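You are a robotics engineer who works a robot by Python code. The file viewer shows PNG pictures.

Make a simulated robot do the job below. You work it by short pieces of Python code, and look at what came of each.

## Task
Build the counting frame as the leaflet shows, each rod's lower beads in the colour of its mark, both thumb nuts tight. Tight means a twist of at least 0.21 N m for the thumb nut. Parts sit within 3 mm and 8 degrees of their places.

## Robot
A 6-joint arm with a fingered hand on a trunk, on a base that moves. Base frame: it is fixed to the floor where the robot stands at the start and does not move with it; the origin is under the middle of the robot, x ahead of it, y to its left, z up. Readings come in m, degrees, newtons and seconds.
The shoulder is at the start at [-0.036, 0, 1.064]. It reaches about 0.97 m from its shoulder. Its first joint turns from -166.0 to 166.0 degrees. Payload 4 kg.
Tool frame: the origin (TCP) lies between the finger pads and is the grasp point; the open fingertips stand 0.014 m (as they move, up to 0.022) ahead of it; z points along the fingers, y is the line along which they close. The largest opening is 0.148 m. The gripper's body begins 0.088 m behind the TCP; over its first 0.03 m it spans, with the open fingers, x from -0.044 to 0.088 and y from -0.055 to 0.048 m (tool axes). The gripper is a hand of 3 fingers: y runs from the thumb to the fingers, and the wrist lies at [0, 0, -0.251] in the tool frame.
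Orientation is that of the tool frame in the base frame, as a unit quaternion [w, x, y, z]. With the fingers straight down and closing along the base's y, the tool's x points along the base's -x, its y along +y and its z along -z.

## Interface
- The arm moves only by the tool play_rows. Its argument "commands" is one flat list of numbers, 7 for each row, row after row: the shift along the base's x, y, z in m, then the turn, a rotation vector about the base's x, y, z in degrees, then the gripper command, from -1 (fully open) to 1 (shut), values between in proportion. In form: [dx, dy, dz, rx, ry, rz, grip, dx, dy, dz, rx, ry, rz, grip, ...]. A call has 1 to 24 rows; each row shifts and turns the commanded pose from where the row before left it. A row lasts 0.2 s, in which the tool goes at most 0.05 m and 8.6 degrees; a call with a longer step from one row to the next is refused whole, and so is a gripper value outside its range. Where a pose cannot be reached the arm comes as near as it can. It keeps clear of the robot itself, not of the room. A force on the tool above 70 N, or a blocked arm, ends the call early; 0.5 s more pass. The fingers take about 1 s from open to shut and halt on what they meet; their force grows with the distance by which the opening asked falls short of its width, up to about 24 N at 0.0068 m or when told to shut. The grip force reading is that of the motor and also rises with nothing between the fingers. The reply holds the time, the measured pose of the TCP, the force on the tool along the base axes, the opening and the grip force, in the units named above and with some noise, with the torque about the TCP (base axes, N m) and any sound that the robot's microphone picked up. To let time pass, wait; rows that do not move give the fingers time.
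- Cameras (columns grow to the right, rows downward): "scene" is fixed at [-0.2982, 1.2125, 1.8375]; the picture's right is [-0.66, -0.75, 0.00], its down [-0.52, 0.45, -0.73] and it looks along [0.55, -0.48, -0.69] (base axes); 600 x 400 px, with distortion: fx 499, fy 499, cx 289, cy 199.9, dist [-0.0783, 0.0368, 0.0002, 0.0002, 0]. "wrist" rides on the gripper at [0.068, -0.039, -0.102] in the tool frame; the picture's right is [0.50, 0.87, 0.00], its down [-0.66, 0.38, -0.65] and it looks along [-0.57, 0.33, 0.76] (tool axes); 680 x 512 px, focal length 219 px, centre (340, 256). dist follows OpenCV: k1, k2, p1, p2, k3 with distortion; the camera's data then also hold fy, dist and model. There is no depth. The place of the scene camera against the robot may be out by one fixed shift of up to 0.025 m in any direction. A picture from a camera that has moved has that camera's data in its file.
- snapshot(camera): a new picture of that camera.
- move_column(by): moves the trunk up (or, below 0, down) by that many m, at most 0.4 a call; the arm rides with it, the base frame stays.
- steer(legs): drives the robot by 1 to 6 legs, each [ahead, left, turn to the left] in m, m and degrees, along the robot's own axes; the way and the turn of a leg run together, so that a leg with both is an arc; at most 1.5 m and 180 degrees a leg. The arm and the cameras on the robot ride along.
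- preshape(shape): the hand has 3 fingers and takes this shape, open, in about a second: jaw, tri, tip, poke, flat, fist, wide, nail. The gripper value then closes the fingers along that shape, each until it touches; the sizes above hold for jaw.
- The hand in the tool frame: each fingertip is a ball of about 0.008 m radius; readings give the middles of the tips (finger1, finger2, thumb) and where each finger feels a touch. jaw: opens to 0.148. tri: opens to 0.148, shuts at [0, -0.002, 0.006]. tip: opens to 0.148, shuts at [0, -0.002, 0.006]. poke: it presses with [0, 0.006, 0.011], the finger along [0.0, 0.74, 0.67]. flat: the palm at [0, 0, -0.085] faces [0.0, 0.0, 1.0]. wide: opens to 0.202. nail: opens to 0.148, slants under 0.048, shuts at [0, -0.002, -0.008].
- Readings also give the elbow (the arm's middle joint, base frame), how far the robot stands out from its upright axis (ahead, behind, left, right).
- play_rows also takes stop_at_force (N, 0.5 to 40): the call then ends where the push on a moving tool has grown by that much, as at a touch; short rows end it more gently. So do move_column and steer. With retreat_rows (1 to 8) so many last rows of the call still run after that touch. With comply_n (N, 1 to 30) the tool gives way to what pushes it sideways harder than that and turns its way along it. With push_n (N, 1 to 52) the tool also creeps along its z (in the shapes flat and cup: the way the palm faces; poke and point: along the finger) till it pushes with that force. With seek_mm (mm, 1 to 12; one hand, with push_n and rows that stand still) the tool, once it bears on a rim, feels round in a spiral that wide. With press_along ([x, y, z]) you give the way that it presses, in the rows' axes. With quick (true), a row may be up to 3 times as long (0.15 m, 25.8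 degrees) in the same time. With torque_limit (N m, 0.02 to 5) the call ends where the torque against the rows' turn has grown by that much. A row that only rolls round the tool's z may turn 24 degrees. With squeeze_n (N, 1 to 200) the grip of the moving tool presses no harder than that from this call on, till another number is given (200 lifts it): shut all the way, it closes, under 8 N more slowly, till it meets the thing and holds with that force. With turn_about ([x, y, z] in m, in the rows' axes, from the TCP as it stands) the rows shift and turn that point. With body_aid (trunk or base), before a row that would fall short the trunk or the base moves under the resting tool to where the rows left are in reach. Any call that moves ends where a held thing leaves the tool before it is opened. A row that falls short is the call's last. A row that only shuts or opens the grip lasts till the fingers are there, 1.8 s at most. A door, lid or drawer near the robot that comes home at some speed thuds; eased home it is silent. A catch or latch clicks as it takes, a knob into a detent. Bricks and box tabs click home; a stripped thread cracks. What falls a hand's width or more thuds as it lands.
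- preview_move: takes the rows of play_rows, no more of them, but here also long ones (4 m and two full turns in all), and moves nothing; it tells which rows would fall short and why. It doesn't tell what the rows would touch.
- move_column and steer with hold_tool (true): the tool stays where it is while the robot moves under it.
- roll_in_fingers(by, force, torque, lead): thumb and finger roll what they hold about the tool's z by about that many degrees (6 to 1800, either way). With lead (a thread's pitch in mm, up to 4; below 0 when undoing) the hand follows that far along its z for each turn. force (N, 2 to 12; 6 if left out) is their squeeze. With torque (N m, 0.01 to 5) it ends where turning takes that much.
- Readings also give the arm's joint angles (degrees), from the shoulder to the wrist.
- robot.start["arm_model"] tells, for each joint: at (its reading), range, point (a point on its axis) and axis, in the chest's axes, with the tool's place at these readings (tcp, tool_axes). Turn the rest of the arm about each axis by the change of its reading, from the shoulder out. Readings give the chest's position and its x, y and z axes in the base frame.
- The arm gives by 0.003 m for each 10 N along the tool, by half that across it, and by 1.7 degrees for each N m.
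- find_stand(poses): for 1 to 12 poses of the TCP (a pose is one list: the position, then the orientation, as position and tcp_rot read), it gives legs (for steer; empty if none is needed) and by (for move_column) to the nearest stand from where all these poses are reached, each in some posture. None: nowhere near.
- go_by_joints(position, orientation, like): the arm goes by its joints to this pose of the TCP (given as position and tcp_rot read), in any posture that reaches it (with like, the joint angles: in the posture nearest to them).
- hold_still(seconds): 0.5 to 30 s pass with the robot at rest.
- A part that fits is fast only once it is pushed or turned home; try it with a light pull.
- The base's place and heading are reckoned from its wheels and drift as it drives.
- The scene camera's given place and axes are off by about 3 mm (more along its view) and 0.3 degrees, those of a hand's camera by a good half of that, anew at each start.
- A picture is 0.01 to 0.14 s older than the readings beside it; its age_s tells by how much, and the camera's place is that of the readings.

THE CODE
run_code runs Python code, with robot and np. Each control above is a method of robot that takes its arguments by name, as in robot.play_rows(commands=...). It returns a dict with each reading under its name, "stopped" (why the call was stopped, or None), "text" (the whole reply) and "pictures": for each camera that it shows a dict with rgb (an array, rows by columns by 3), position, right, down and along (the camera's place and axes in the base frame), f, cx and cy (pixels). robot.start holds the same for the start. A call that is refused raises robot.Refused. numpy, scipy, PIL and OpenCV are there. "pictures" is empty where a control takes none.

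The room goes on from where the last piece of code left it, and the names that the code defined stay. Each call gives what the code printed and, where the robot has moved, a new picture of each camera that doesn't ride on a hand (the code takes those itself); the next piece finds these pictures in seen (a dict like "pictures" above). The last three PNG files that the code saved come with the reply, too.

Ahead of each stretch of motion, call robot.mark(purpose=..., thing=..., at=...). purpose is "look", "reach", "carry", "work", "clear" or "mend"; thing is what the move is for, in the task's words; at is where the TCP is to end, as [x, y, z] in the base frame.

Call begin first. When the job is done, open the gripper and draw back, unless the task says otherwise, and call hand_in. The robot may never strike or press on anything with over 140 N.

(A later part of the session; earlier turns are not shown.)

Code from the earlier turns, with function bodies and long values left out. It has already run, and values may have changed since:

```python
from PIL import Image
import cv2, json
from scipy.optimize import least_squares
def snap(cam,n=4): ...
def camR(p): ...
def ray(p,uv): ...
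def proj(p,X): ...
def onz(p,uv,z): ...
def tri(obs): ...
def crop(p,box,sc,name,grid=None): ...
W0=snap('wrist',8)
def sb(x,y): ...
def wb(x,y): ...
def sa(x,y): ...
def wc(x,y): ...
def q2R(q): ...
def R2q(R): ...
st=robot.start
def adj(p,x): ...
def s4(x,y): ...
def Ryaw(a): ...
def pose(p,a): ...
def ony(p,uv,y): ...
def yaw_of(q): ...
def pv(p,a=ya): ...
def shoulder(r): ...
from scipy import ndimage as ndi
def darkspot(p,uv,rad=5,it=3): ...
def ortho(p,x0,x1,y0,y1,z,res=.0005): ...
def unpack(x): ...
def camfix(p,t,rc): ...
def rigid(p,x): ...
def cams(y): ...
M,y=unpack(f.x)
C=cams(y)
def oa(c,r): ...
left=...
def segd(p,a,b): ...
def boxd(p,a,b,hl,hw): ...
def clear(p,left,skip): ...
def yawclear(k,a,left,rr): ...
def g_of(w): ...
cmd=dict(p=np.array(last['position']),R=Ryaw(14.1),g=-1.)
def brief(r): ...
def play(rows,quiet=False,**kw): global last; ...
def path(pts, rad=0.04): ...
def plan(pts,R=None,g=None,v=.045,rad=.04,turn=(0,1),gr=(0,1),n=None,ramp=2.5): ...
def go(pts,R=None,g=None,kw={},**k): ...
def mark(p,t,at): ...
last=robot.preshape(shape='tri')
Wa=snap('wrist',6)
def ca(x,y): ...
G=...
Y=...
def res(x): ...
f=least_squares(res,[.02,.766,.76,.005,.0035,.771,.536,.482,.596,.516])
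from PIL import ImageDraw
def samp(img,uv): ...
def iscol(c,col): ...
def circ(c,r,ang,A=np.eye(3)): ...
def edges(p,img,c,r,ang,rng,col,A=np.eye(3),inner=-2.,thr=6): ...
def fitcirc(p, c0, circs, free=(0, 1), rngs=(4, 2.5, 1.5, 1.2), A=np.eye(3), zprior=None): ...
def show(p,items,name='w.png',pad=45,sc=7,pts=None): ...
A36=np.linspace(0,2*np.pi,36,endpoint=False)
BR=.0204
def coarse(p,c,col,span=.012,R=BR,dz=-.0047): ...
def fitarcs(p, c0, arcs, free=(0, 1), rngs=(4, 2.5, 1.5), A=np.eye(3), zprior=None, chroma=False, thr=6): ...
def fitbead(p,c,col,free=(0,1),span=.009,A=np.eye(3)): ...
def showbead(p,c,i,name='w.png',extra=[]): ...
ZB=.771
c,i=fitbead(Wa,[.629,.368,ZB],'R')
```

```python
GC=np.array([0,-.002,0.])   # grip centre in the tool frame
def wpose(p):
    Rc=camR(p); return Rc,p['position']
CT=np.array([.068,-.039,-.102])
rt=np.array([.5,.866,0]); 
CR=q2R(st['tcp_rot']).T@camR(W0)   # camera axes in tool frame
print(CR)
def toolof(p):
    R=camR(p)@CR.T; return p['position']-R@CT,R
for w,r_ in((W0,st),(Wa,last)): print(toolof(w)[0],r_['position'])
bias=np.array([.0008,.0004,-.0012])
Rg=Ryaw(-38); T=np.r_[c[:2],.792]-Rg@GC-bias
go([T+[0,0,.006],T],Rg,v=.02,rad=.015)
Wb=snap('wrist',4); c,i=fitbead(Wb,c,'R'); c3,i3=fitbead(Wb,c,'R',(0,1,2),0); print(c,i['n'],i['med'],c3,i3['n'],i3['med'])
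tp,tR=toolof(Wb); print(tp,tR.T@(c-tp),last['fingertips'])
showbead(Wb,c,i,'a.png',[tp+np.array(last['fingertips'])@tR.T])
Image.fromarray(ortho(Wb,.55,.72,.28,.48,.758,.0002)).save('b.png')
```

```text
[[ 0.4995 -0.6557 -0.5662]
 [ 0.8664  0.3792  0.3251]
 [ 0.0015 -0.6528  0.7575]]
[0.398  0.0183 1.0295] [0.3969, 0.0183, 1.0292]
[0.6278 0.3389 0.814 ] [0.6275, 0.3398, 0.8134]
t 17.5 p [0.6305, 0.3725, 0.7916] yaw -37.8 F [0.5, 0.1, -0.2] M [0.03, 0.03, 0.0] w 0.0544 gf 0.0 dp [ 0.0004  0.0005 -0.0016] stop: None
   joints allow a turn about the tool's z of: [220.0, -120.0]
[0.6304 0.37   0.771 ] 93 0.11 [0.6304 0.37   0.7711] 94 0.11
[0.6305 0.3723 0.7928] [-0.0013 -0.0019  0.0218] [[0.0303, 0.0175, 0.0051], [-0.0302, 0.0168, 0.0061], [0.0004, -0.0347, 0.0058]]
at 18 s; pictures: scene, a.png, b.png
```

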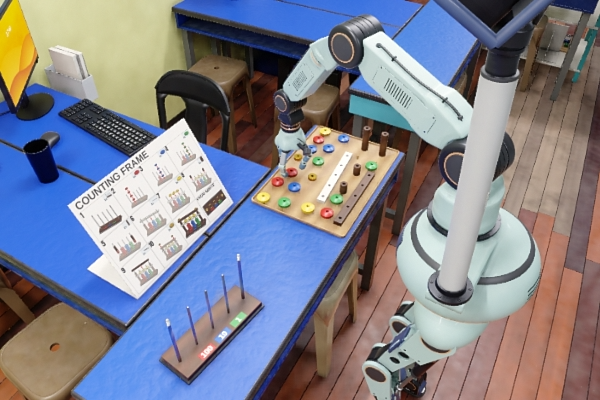

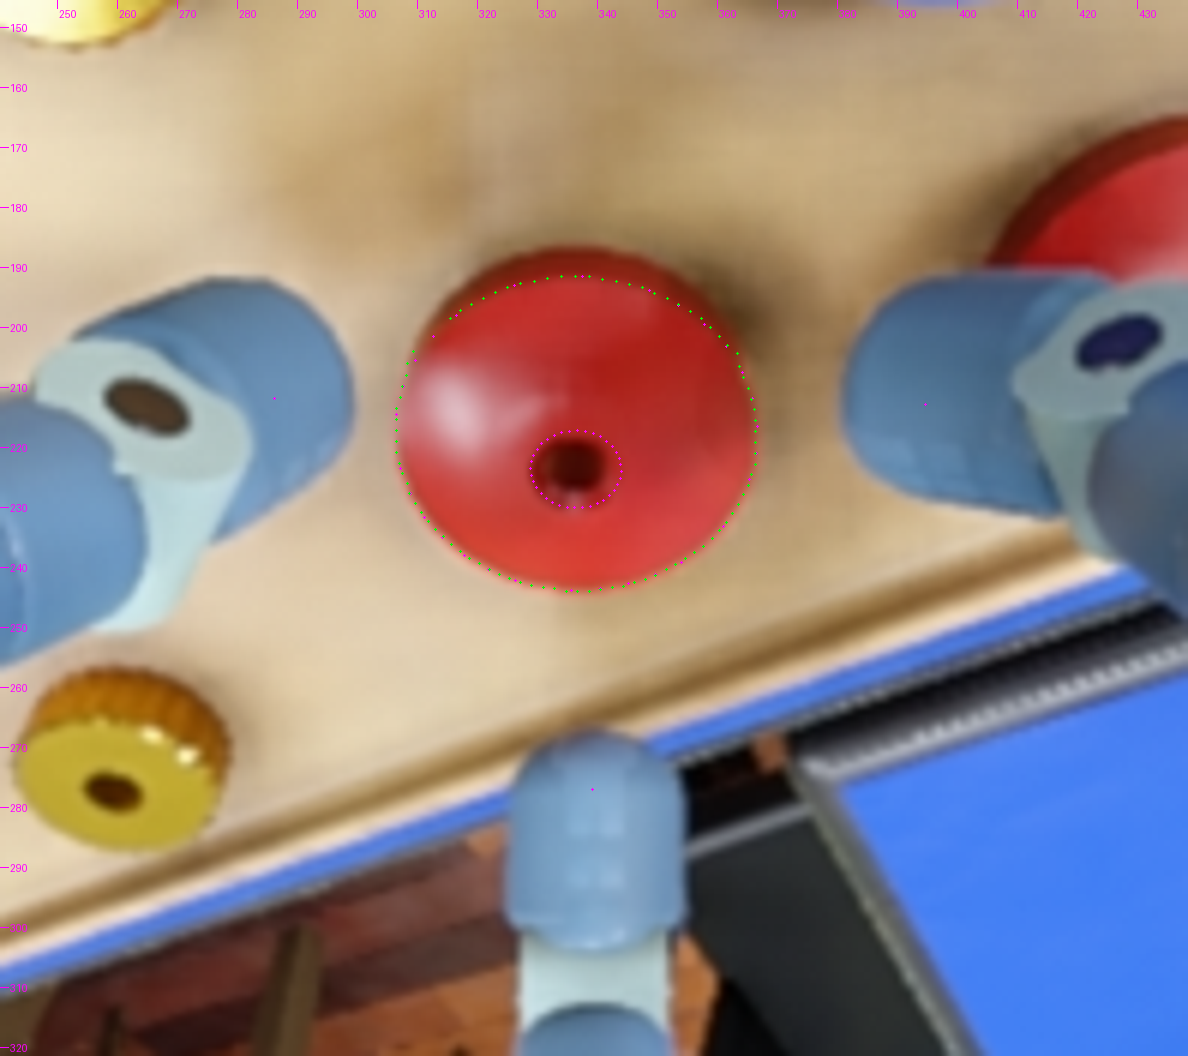

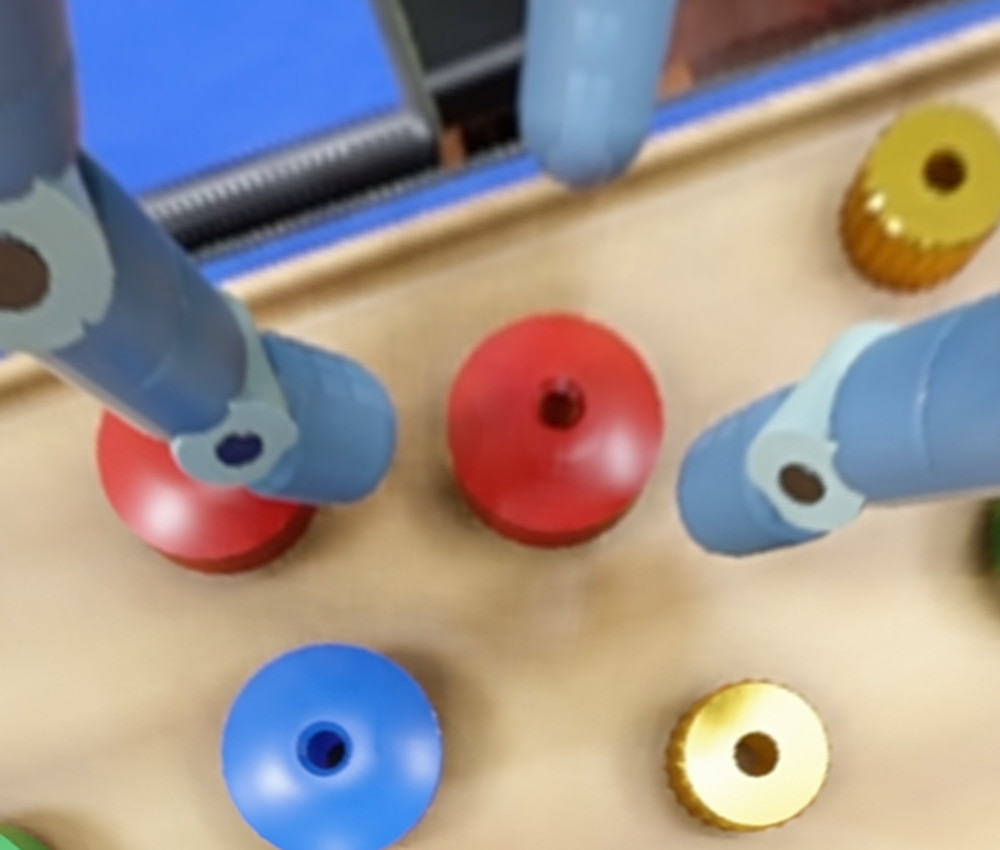

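```python
GC=np.zeros(3)
d=np.r_[c[:2],ZB-.002]-tp
go([cmd['p']+[d[0],d[1],-.008],cmd['p']+d],v=.012,rad=.006,ramp=1.5,kw=dict(stop_at_force=4))
if not last['stopped']:
    play([0,0,0,0,0,0,1],squeeze_n=12); print(last['fingertips'])
    Wc_=snap('wrist',4); tp,tR=toolof(Wc_); c3,i3=fitbead(Wc_,c,'R',(0,1,2),0); print(c3,i3['n'],i3['med'],tp,tR.T@(c3-tp))
    showbead(Wc_,c3,i3,'a.png',[tp+np.array(last['fingertips'])@tR.T])
```

```text
t 19.4 p [0.6319, 0.3709, 0.7708] yaw -37.7 F [-0.1, -0.8, 0.4] M [0.04, -0.01, -0.01] w 0.0546 gf 0.0 dp [0. 0. 0.] stop: stopped in row 4: the force on the tool changed by as much as was asked; the commanded pose now lies on the row's line, as far along as the tool got
   touch: [-, [-0.0285, 0.0168, 0.0151], -] | joints allow a turn about the tool's z of: [220.0, -120.0] | stopped in row 4: the force on the tool changed by as much as was asked; the commanded pose now lies on the row's line, as far along as the tool got
at 19 s; pictures: scene
```

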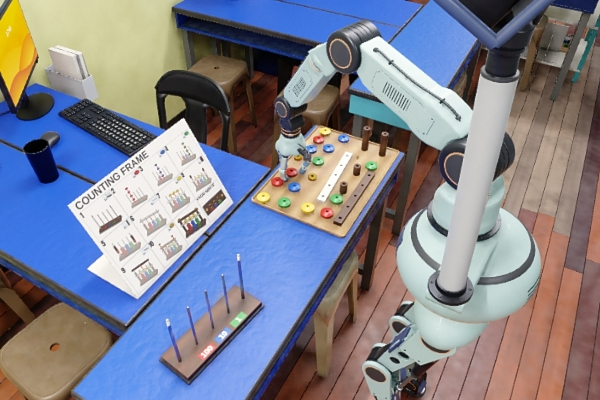

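```python
print(last['fingertips'])
Wc_=snap('wrist',4); tp,tR=toolof(Wc_); c3,i3=fitbead(Wc_,c,'R',(0,1,2),0); print(c3,i3['n'],i3['med'],tp,tR.T@(c3-tp))
play([[0,0,.0015,0,0,0,cmd['g']],[0,0,0,0,0,0,1]],squeeze_n=12); print(last['fingertips'])
Wc_=snap('wrist',4); tp,tR=toolof(Wc_); c3,i3=fitbead(Wc_,c,'R',(0,1,2),0.003); print(c3,i3['n'],i3['med'],tp,tR.T@(c3-tp))
showbead(Wc_,c3,i3,'a.png',[tp+np.array(last['fingertips'])@tR.T])
```

```text
[[0.0303, 0.0175, 0.0051], [-0.0302, 0.0168, 0.0061], [0.0004, -0.0347, 0.0058]]
[0.6313 0.3696 0.7721] 89 0.22 [0.6327 0.3697 0.7714] [ 0.001  -0.0009 -0.0006]
t 20.9 p [0.6307, 0.3697, 0.7706] yaw -37.7 F [0.2, -0.9, 0.2] M [0.01, -0.02, 0.03] w 0.0368 gf 7.9 dp [-0.0012 -0.0012 -0.0017] stop: None
   touch: [[0.0185, 0.0103, 0.0059], [-0.0156, 0.0086, 0.0055], [0.0019, -0.0197, 0.0061]] | joints allow a turn about the tool's z of: [220.0, -120.0]
[[0.0222, 0.0136, 0.006], [-0.0193, 0.0108, 0.005], [0.0003, -0.0255, 0.0067]]
[0.6303 0.3704 0.773 ] 86 0.19 [0.6313 0.3692 0.773 ] [0.0016 0.0003 0.    ]
at 21 s; pictures: scene, a.png
```

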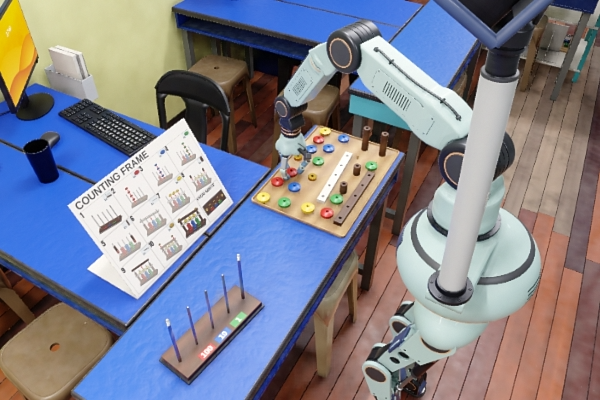

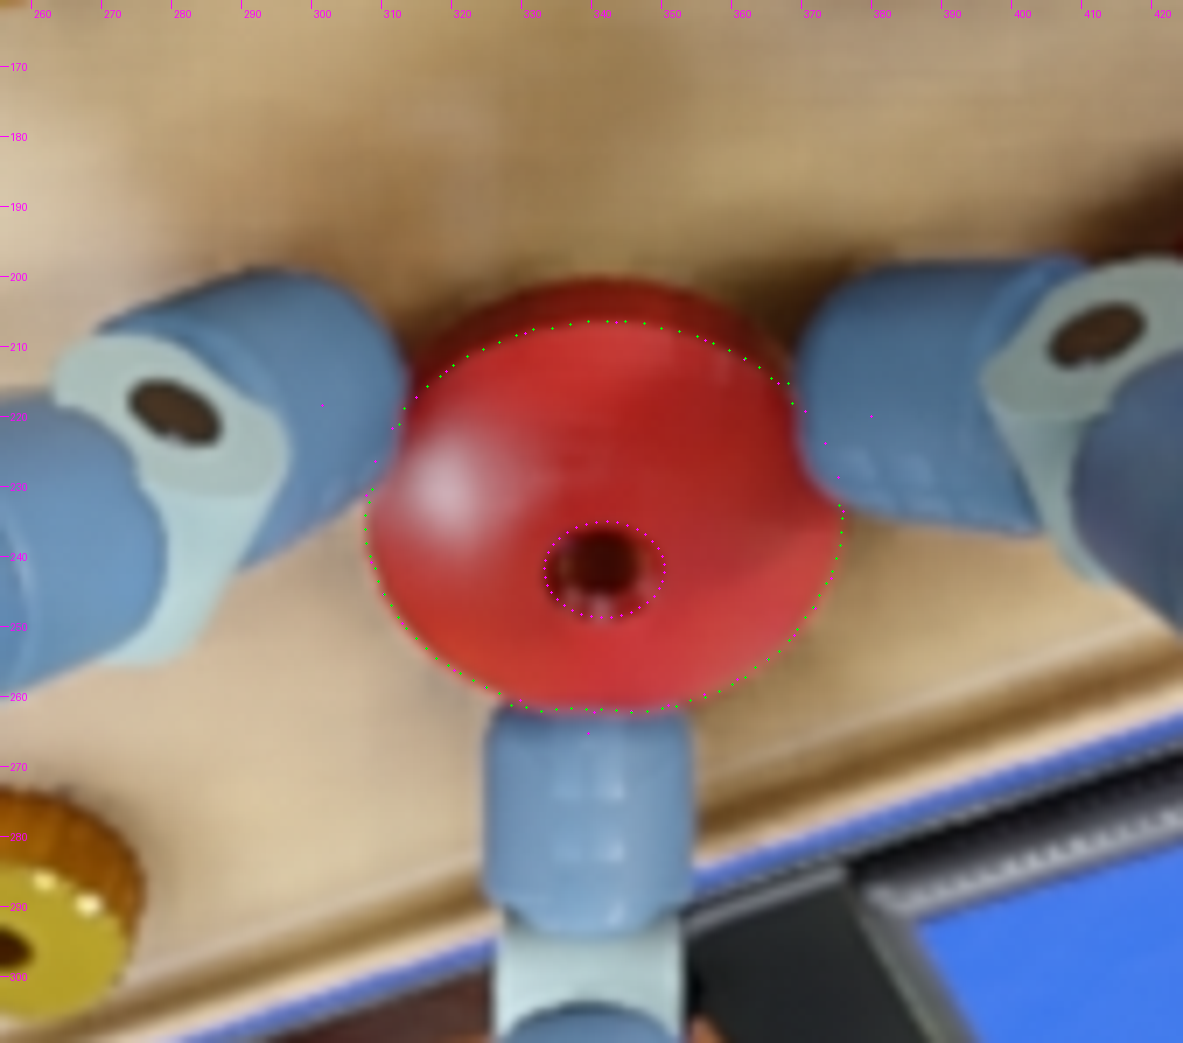

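```python
YF=-18.45
hold=np.array([.0016,.0003,0.])
T=np.array([.2976,.9613,.992])
mark('carry','red bead',[T[0],T[1],.85])
p_=cmd['p']
go([p_+[0,0,.08],[.50,.60,1.0],T+[.008,-.04,.012],T],YF,rad=.08,turn=(.1,.9))
Wd=snap('wrist',6); tp,tR=toolof(Wd); print(tp,last['joint angles'])
Image.fromarray(Wd['rgb']).resize((1360,1024),Image.BICUBIC).save('w.png')
crop(Wd,(130,70,470,290),4,'a.png',10)
```

```text
t 25.3 p [0.295, 0.9586, 0.9904] yaw -18.3 F [0.8, -0.7, 0.0] M [-0.02, 0.0, 0.0] w 0.0359 gf 8.3 dp [-0.0026 -0.0027 -0.0016] stop: None
   touch: [[0.0174, 0.0109, 0.0062], [-0.0149, 0.0085, 0.0044], [0.002, -0.0195, 0.0052]] | joints allow a turn about the tool's z of: [170.0, -170.0]
[0.2971 0.9584 0.9912] [-53.8, 50.0, 0.0, 64.8, -4.0, 63.1, -2.0]
at 25 s; pictures: scene, w.png, a.png
```

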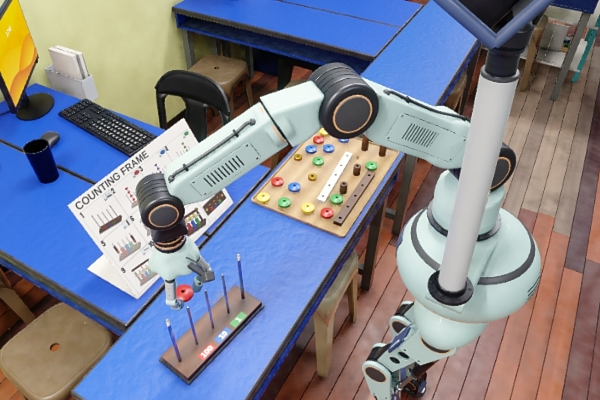

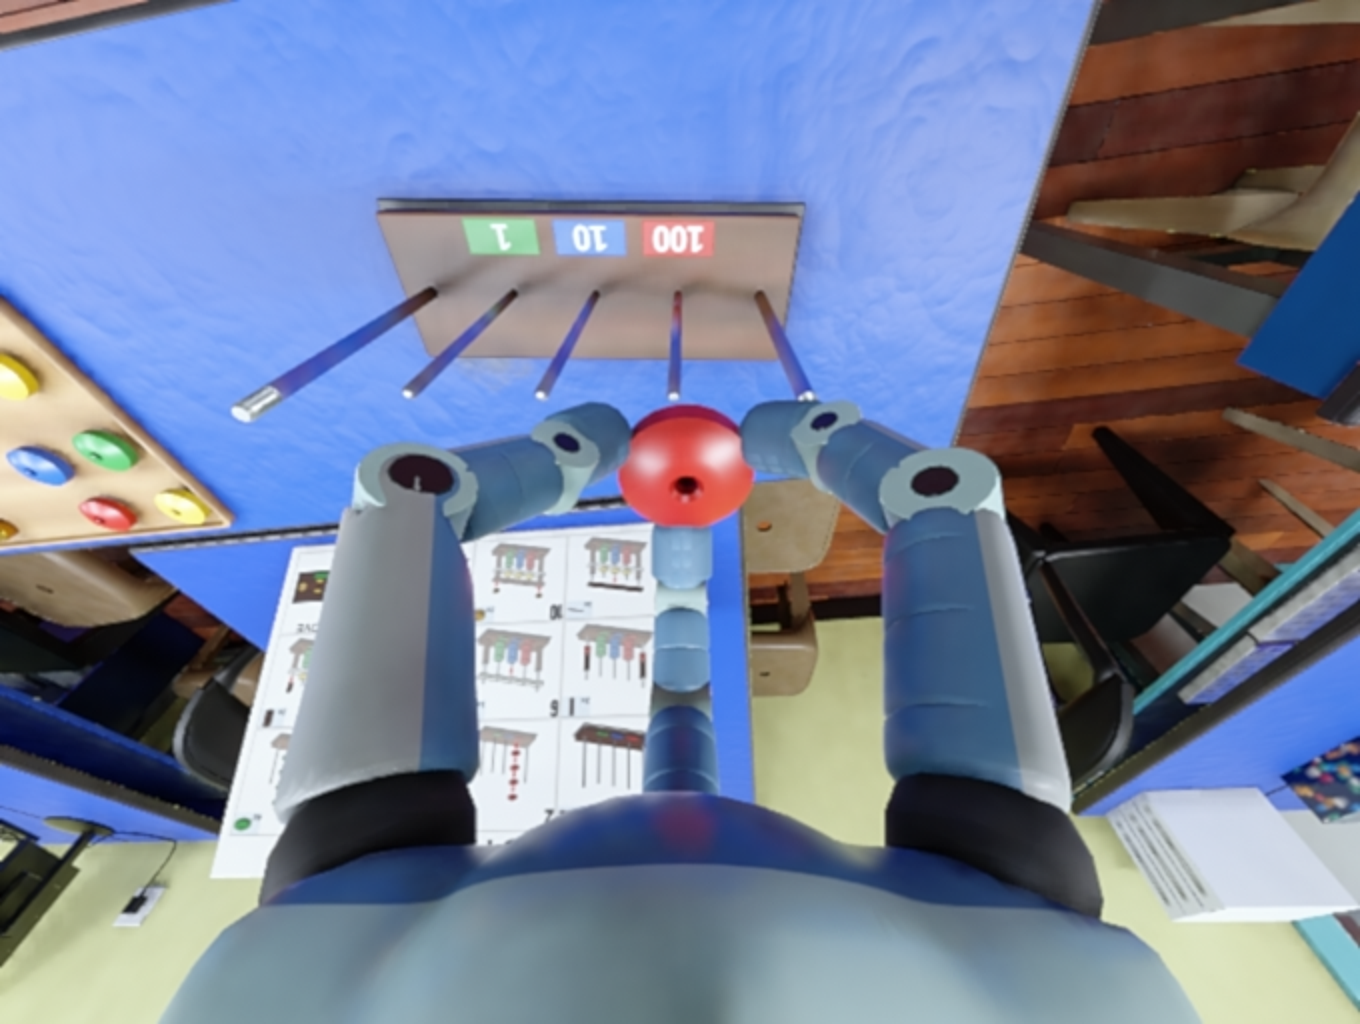

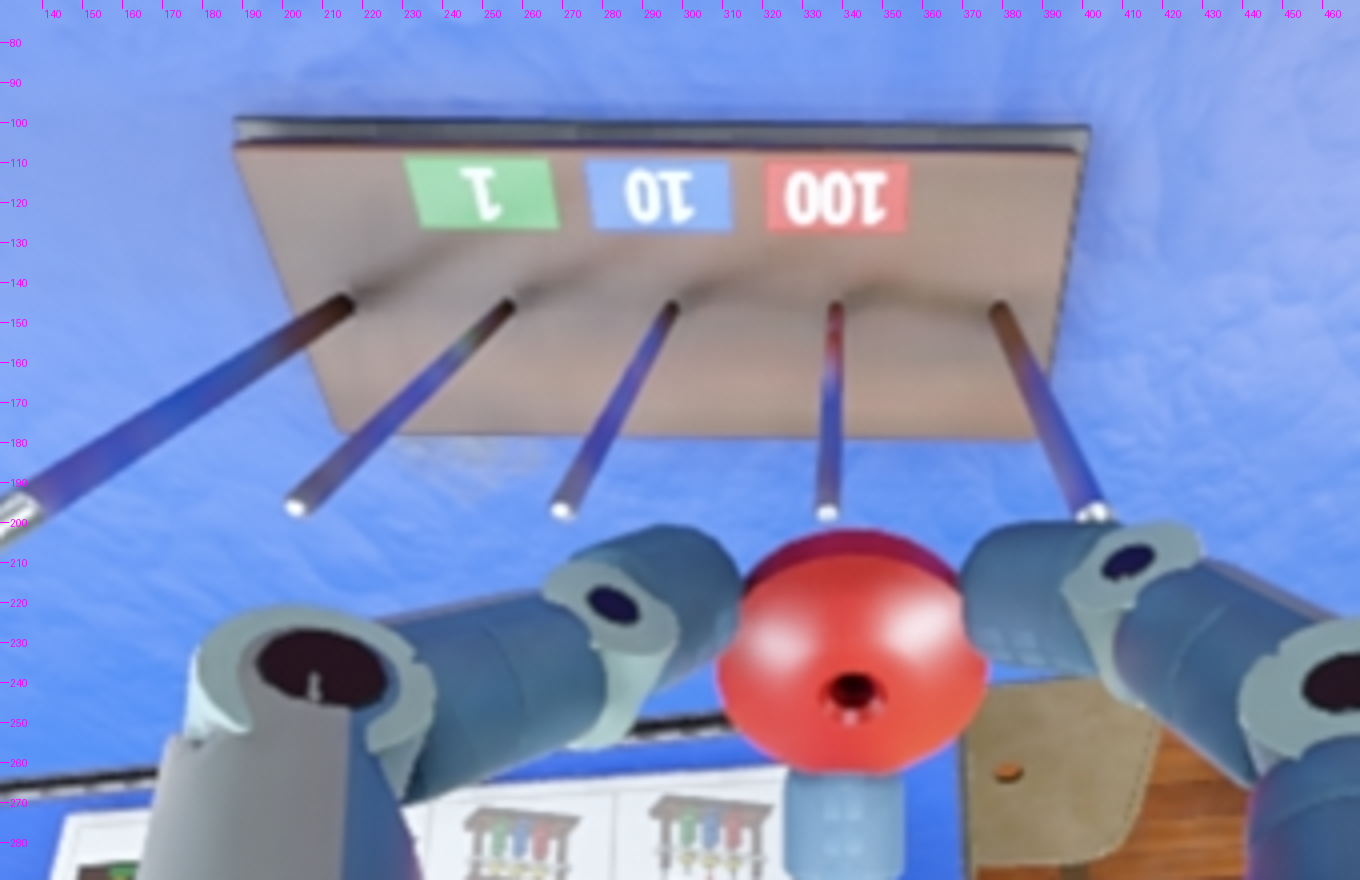

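```python
def brightspot(p,uv,rad=5,it=3):
    g=p['rgb'].astype(float); g=(g[...,0]+g[...,1])/2; u,v=uv
    x0,y0=int(round(u)),int(round(v)); a=ndi.gaussian_filter(g,1)[y0-rad:y0+rad+1,x0-rad:x0+rad+1]; j=np.unravel_index(a.argmax(),a.shape); u,v=x0-rad+j[1],y0-rad+j[0]
    rad=4
    for i in range(it):
        x0,y0=int(round(u)),int(round(v)); yy,xx=np.mgrid[y0-rad-1:y0+rad+2,x0-rad-1:x0+rad+2]; a=g[yy,xx]; m=(xx-u)**2+(yy-v)**2<=(rad+.5)**2
        hi=a[m].max(); lo=np.percentile(a[m],45); w=np.clip((a-lo-.3*(hi-lo))/(.4*(hi-lo)+1e-6),0,1)*m
        u,v=(w*xx).sum()/w.sum(),(w*yy).sum()/w.sum()
    return np.array([u,v]),hi,w.sum()
def c4(x,y): return np.array([130+x/4-.5,70+y/4-.5])
tipsuv=[brightspot(Wd,uv) for uv in[(120,206),c4(296,508),c4(562,511),c4(826,513)]]; print(tipsuv)
feet=[c4(343,302),c4(508,305),c4(672,307),c4(836,308),c4(998,309)]
PITCH=.055
def rodxy(F,i): return F[:2]+(i-2)*PITCH*np.array([-np.sin(F[3]),np.cos(F[3])])
def res(x):
    F=x[:4]; r=[]
    for i in range(4): r+=list((proj(Wd,np.r_[rodxy(F,i),F[2]+(x[5] if i==0 else 0)])[0]-tipsuv[i][0])/(1 if i==0 else .2))
    for i in range(5): r+=list((proj(Wd,np.r_[rodxy(F,i),F[2]-x[4]])[0]-feet[i])/.5)
    return r
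f=least_squares(res,[.3086,.9073,.925,.2,.15,.02]); print(f.x,np.degrees(f.x[3]),f.fun.round(1))
F=f.x[:4].copy()
c3,i3=fitbead(Wd,tp+tR@hold,'R',(0,1,2),0); print(c3,i3['n'],i3['med'],tR.T@(c3-tp), 'rod',rodxy(F,3))
print(tR[:,2])
crop(Wd,(105,180,425,225),4,'a.png',10); crop(Wd,(255,183,350,210),14,'b.png',10); showbead(Wd,c3,i3,'c.png')
```

```text
[(array([119.9765, 206.4429]), np.float64(245.0), np.float64(26.263157465374015)), (array([203.3125, 196.6741]), np.float64(249.5), np.float64(10.96462252441928)), (array([269.732 , 197.2776]), np.float64(251.5), np.float64(11.244500588550363)), (array([336.3914, 197.9108]), np.float64(230.0), np.float64(11.964861973845343))]
[0.3118 0.9018 0.9251 0.1977 0.1516 0.0178] 11.324545080304313 [-0.  -0.1 -0.9 -0.4  0.1 -0.3 -0.1 -0.2  1.9  1.3  0.9  0.6  0.4  0.4 -0.   0.7  0.5  0.9]
[0.2965 0.9598 0.9912] 67 0.29 [ 0.001   0.0012 -0.    ] rod [0.301  0.9557]
[ 0.0039 -0.0039 -0.9999]
at 25 s; pictures: a.png, b.png, c.png
```

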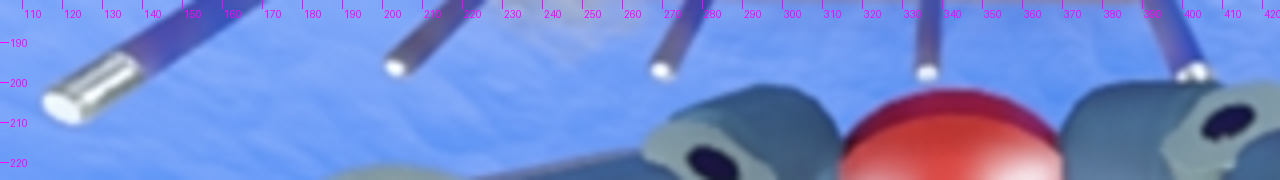

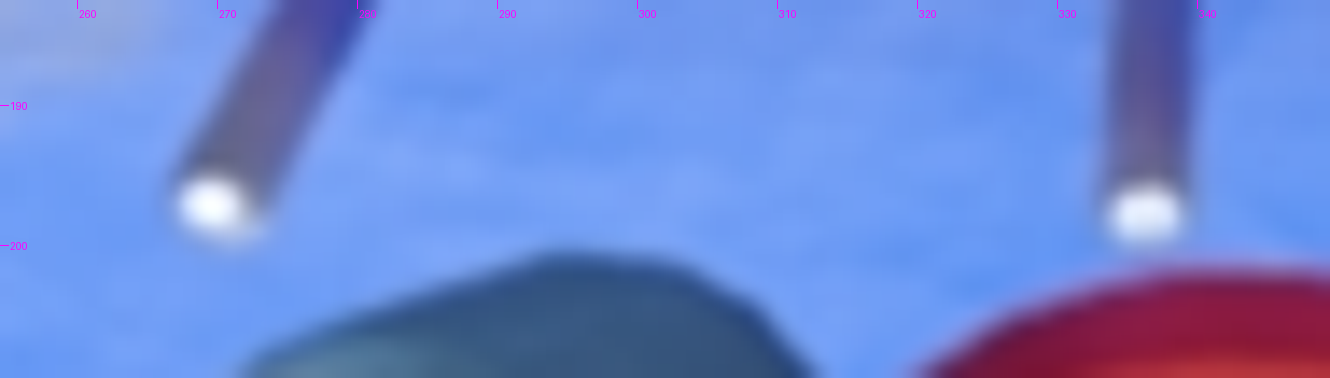

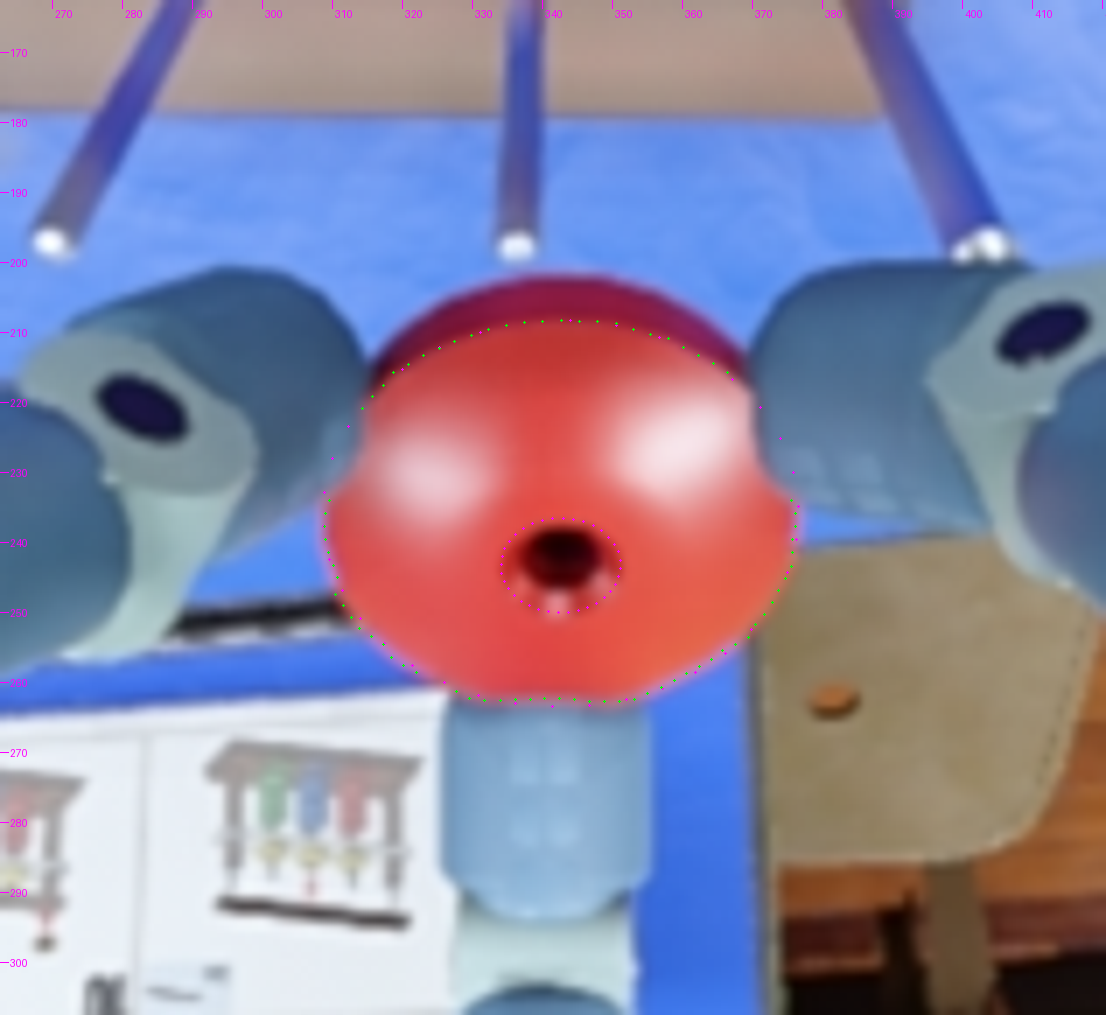

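```python
HO=.0178
def fitF(p,F0,ids=(0,1,2,3),rad=6):
    F0=np.array(F0); ob={}
    for i in ids:
        uv,hi,ar=brightspot(p,proj(p,np.r_[rodxy(F0,i),F0[2]+(HO if i in(0,4) else 0)])[0],rad)
        if hi>185: ob[i]=uv
    def rs(x): 
        Fx=np.r_[x,F0[3]]; return np.concatenate([(proj(p,np.r_[rodxy(Fx,i),x[2]+(HO if i in(0,4) else 0)])[0]-uv)/(1 if i in(0,4) else .25) for i,uv in ob.items()]+[[(x[2]-F0[2])/.0015]])
    f=least_squares(rs,F0[:3],x_scale=.001,loss='soft_l1'); return np.r_[f.x,F0[3]],ob,np.abs(f.fun).max()
for k in range(8):
    r=robot.hold_still(seconds=.5); w=snap('wrist',2); Fx,ob,e=fitF(w,F); tp,tR=toolof(w)
    print(r['time_s'],r['position'],tp,Fx[:3],(Fx[:3]-tp),round(e,1),r['robot x, y, heading'])
```

```text
25.8 [0.2952, 0.9584, 0.9908] [0.2975 0.9582 0.9926] [0.312  0.9017 0.9264] [ 0.0145 -0.0565 -0.0662] 0.8 [0.0539, 0.3644, 14.1]
26.3 [0.2952, 0.9583, 0.9908] [0.2975 0.9582 0.9926] [0.3122 0.9018 0.9261] [ 0.0147 -0.0564 -0.0664] 0.7 [0.0539, 0.3644, 14.1]
26.9 [0.2952, 0.9583, 0.9907] [0.2975 0.9582 0.9926] [0.3121 0.9017 0.9262] [ 0.0146 -0.0565 -0.0663] 0.7 [0.0539, 0.3644, 14.1]
27.4 [0.2952, 0.9583, 0.9907] [0.2975 0.9582 0.9926] [0.3122 0.9017 0.9262] [ 0.0146 -0.0565 -0.0664] 0.7 [0.0539, 0.3644, 14.1]
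27.9 [0.2952, 0.9583, 0.9907] [0.2975 0.9582 0.9926] [0.3121 0.9017 0.9262] [ 0.0146 -0.0565 -0.0664] 0.7 [0.0539, 0.3644, 14.1]
28.4 [0.2952, 0.9583, 0.9907] [0.2975 0.9582 0.9926] [0.3122 0.9017 0.9262] [ 0.0146 -0.0565 -0.0664] 0.7 [0.0539, 0.3644, 14.1]
28.9 [0.2952, 0.9583, 0.9907] [0.2975 0.9582 0.9926] [0.3122 0.9017 0.9262] [ 0.0146 -0.0565 -0.0664] 0.7 [0.0539, 0.3644, 14.1]
29.4 [0.2952, 0.9583, 0.9907] [0.2975 0.9582 0.9926] [0.3122 0.9017 0.9262] [ 0.0147 -0.0564 -0.0664] 0.7 [0.0539, 0.3644, 14.1]
at 29 s; pictures: scene
```

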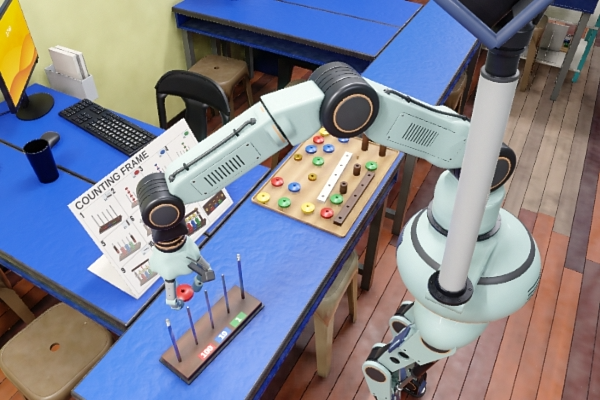

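```python
Wd=snap('wrist',4); Fx,ob,e=fitF(Wd,F); tp,tR=toolof(Wd)
c3,i3=fitbead(Wd,tp+tR@hold,'R',(0,1,2),0); rel=c3-tp; print(rel,tR.T@rel)
FC=Fx.copy(); FC[:3]+=cmd['p']-tp; print('FC',FC)
T=np.r_[rodxy(FC,3)-rel[:2],FC[2]+.018+.007]
go([T+[0,0,.015],T],v=.02,rad=.012,ramp=1.5)
mark('work','red bead',[T[0],T[1],FC[2]-.063])
go([T-[0,0,.026]],v=.007,ramp=1,kw=dict(stop_at_force=4))
w=snap('wrist',3); crop(w,(230,90,450,290),6,'a.png',10)
```

```text
[-0.0008  0.0014  0.0004] [ 0.0012  0.0011 -0.0004]
FC [0.3123 0.9049 0.9256 0.1977]
t 30.6 p [0.3003, 0.9568, 0.9496] yaw -18.3 F [-0.6, 0.3, 0.2] M [-0.01, -0.02, 0.01] w 0.0359 gf 8.2 dp [-0.0019 -0.0006 -0.001 ] stop: None
   touch: [[0.0185, 0.0114, 0.0062], [-0.0159, 0.009, 0.0049], [0.0016, -0.019, 0.0047]] | joints allow a turn about the tool's z of: [170.0, -170.0]
t 32.1 p [0.3001, 0.9563, 0.9354] yaw -18.3 F [1.1, -0.1, 0.9] M [-0.01, 0.01, -0.01] w 0.0363 gf 10.7 dp [0. 0. 0.] stop: stopped in row 4: the force on the tool changed by as much as was asked; the commanded pose now lies on the row's line, as far along as the tool got
   touch: [[0.0182, 0.0113, 0.0053], [-0.0146, 0.0085, 0.0049], [0.002, -0.019, 0.0053]] | joints allow a turn about the tool's z of: [170.0, -170.0] | stopped in row 4: the force on the tool changed by as much as was asked; the commanded pose now lies on the row's line, as far along as the tool got
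at 32 s; pictures: scene, a.png
```

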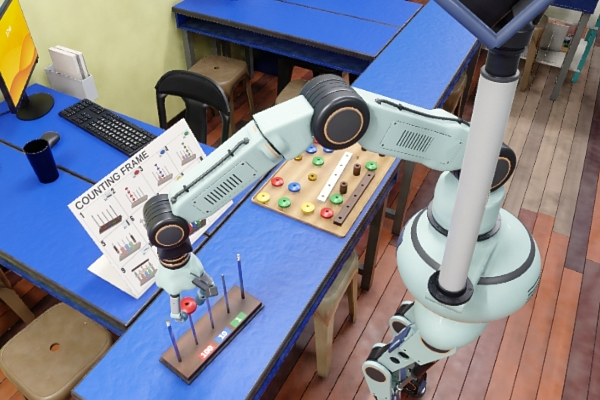

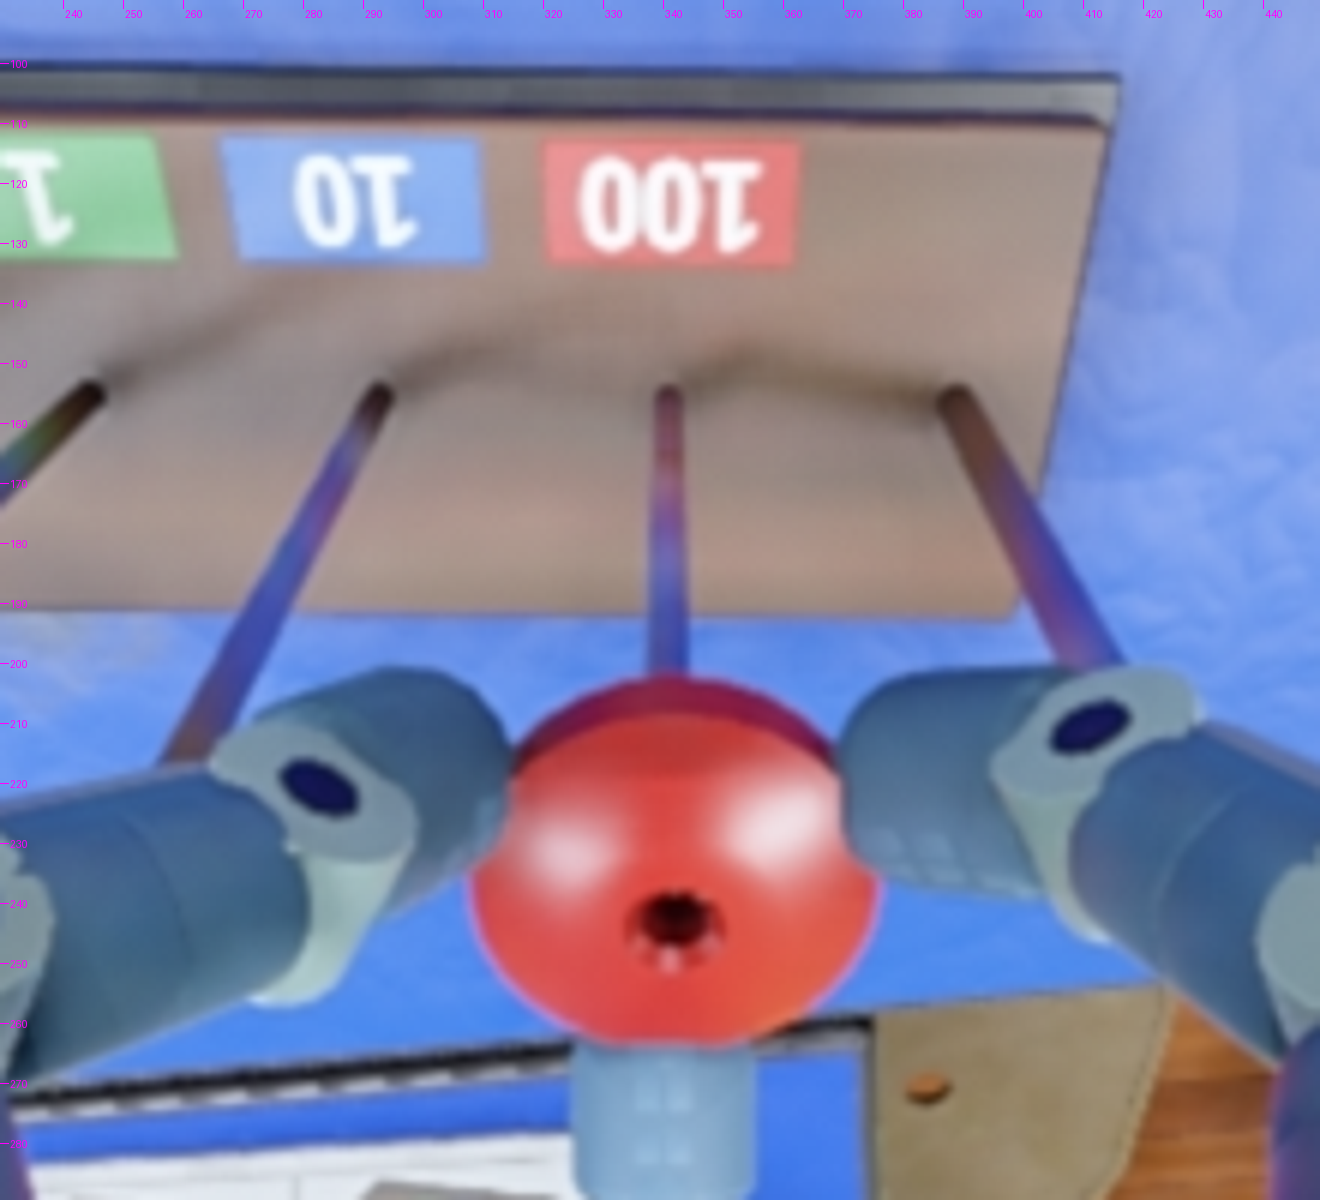

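```python
cmd['p']=np.r_[T[:2],last['position'][2]+.001]
HB=.1516
def fortho(p,F,z,a=(-.05,.05),b=(-.14,.14),res=.0005):
    n_=np.array([np.cos(F[3]),np.sin(F[3])]); s_=np.array([-n_[1],n_[0]])
    B,A_=np.meshgrid(np.arange(b[0],b[1],res),np.arange(a[0],a[1],res)); X=F[:2]+A_[...,None]*n_+B[...,None]*s_
    uv=proj(p,np.c_[X.reshape(-1,2),np.full(A_.size,z)]).reshape(A_.shape+(2,)).astype(np.float32)
    return cv2.remap(p['rgb'],uv[...,0],uv[...,1],cv2.INTER_CUBIC)
LA,LB=(-.046,-.014),(-.088,.088)
def feat(o):
    o=o.astype(np.float32); g=o.mean(2); return (g-ndi.gaussian_filter(g,12))
REF=feat(fortho(Wd,Fx,Fx[2]-HB,LA,LB))
def fitlab(p,F0,free=(0,1,2)):
    free=list(free); F0=np.array(F0)
    for sg in(3,1):
        ref=ndi.gaussian_filter(REF,sg)
        def rs(x):
            Fx=F0.copy(); Fx[free]=x; n_=np.array([np.cos(Fx[3]),np.sin(Fx[3])]); s_=np.array([-n_[1],n_[0]])
            B,A_=np.meshgrid(np.arange(LB[0],LB[1],.0005),np.arange(LA[0],LA[1],.0005)); X=Fx[:2]+A_[...,None]*n_+B[...,None]*s_
            uv=proj(p,np.c_[X.reshape(-1,2),np.full(A_.size,Fx[2]-HB)]); g=ndi.map_coordinates(gray,uv.T[::-1],order=1).reshape(A_.shape)
            g=ndi.gaussian_filter(g-ndi.gaussian_filter(g,12),sg); return (g/g.std()-ref/ref.std()).ravel()[::3]
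        gray=p['rgb'].astype(float).mean(2)
        f=least_squares(rs,F0[free],x_scale=.001,diff_step=1e-4,loss='soft_l1',f_scale=.5); F0[free]=f.x
    return F0,float(f.fun.std())
tp2,tR2=toolof(w); F2,e=fitlab(w,Fx); c3,i3=fitbead(w,tp2+tR2@hold,'R',(0,1,2),0)
print(F2,e,'bead',c3,'rod-bead',rodxy(F2,3)-c3[:2],'FC now',F2[:3]+cmd['p']-tp2,tR2[:,2],tR[:,2])
r=robot.hold_still(seconds=.5); print(r['force'],r['moment'])
```

```text
[0.3115 0.9023 0.927  0.1977] 0.11365539172449753 bead [0.3031 0.9576 0.9379] rod-bead [-0.0025 -0.0013] FC now [0.3124 0.9037 0.924 ] [ 0.0051 -0.0036 -1.    ] [ 0.0042 -0.0028 -1.    ]
[2.5, -0.7, 1.2] [0.04, -0.09, 0.02]
at 33 s; pictures: scene
```

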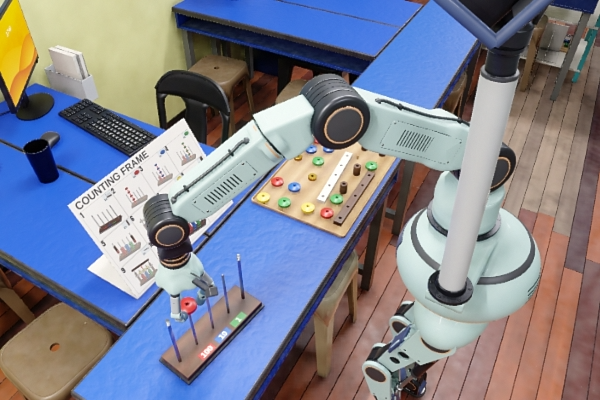

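```python
BR=.020; ZB=.7737
p_=cmd['p']+[.0013,-.0007,0]
go([p_-[0,0,.002],np.r_[p_[:2],FC[2]-.063]],v=.012,rad=.002,ramp=1,kw=dict(stop_at_force=6))
w=snap('wrist',3); crop(w,(180,90,500,400),4,'a.png',10)
tp2,tR2=toolof(w); F2,e=fitlab(w,Fx); print(F2,e,'FC now',F2[:3]+cmd['p']-tp2,tR2[:,2])
```

```text
t 36.0 p [0.3021, 0.9543, 0.8621] yaw -18.3 F [1.7, 0.5, 0.9] M [0.02, -0.02, -0.01] w 0.0355 gf 11.9 dp [-0.0014 -0.0024 -0.0005] stop: None
   touch: [[0.0181, 0.0111, 0.0052], [-0.0157, 0.009, 0.0046], [0.0023, -0.0193, 0.0046]] | joints allow a turn about the tool's z of: [170.0, -170.0]
[0.3117 0.9012 0.9266 0.1977] 0.18096630434270905 FC now [0.3127 0.9044 0.925 ] [ 0.0038 -0.0032 -0.9999]
at 36 s; pictures: scene, a.png
```

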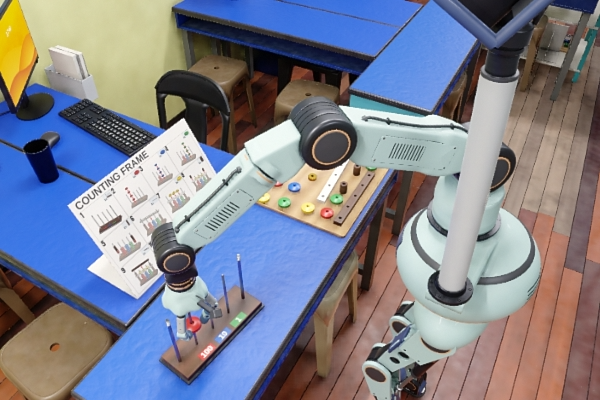

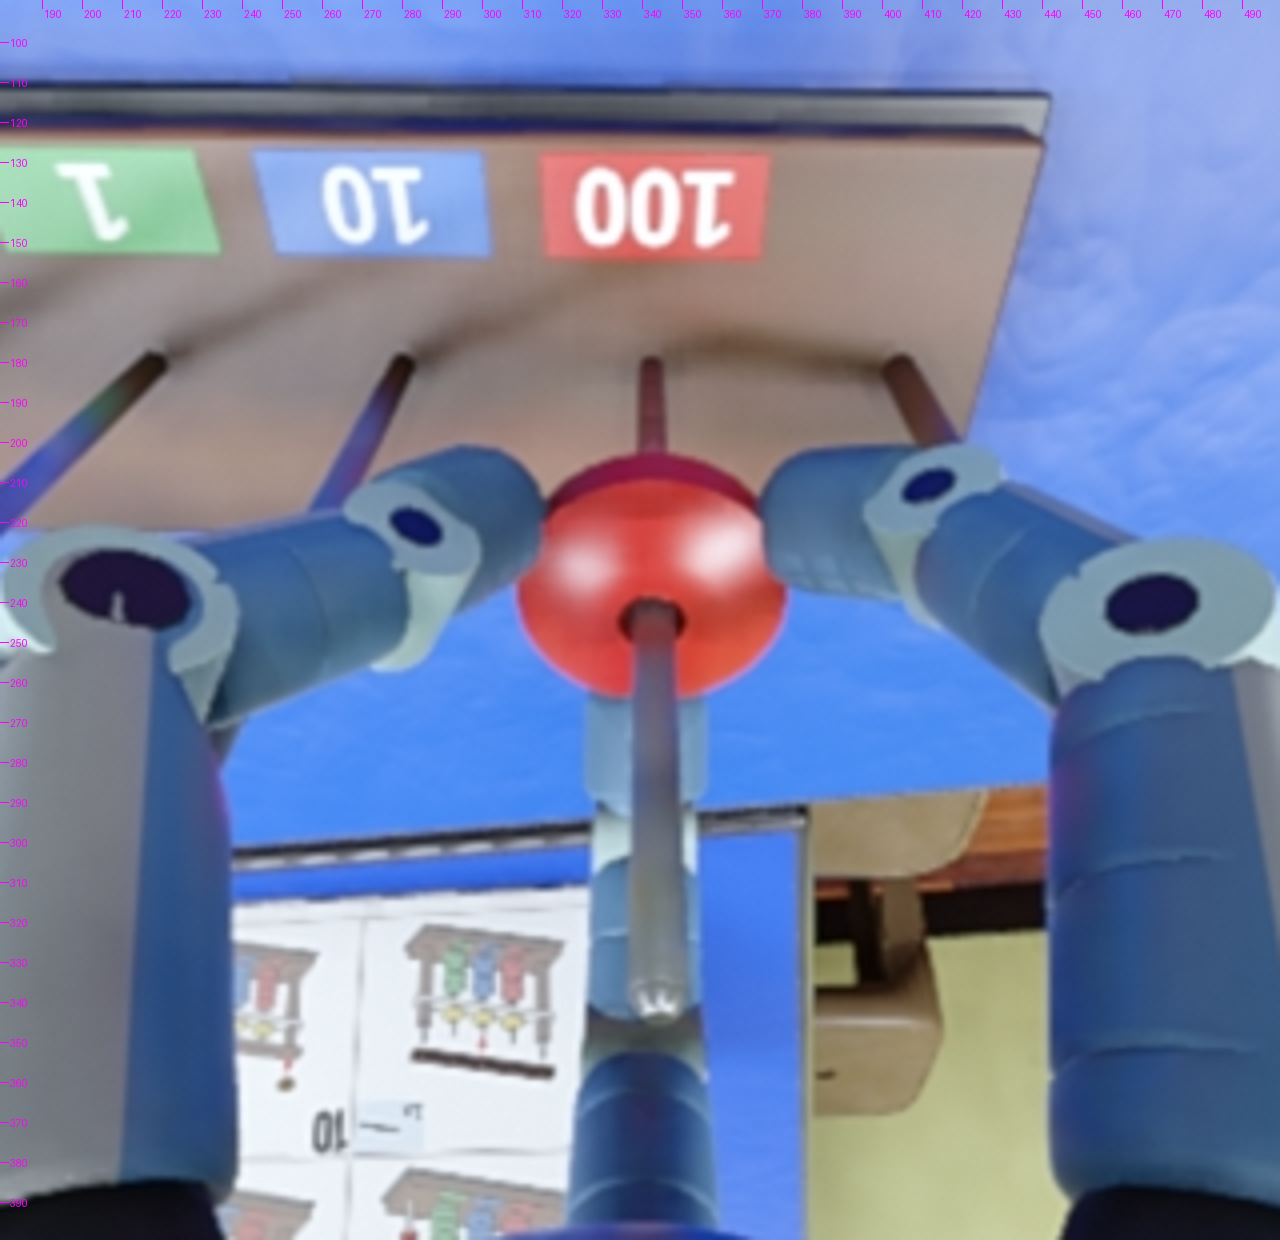

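```python
print(proj(w,np.r_[rodxy(F2,3),F2[2]]), (180+657/4-.5,90+1000/4-.5))
def gridim(a,x1,y1,res,name,step=.01):
    im=Image.fromarray(a); d=ImageDraw.Draw(im)
    for k in np.arange(0,a.shape[0]*res,step*2): d.line([(0,k/res),(10,k/res)],fill=(255,0,255)); d.text((12,k/res-5),'%.2f'%(x1-k),fill=(255,0,255))
    for k in np.arange(0,a.shape[1]*res,step*2): d.line([(k/res,0),(k/res,10)],fill=(255,0,255)); d.text((k/res-10,12),'%.2f'%(y1-k),fill=(255,0,255))
    im.save(name)
gridim(ortho(Wa,.50,.78,.06,.58,.7557,.0004),.78,.58,.0004,'a.png')
gridim(ortho(C[4],.30,.78,.06,.58,.753,.0004),.78,.58,.0004,'b.png')
```

```text
[[344.2682 344.7398]] (343.75, 339.5)
at 36 s; pictures: a.png, b.png
```

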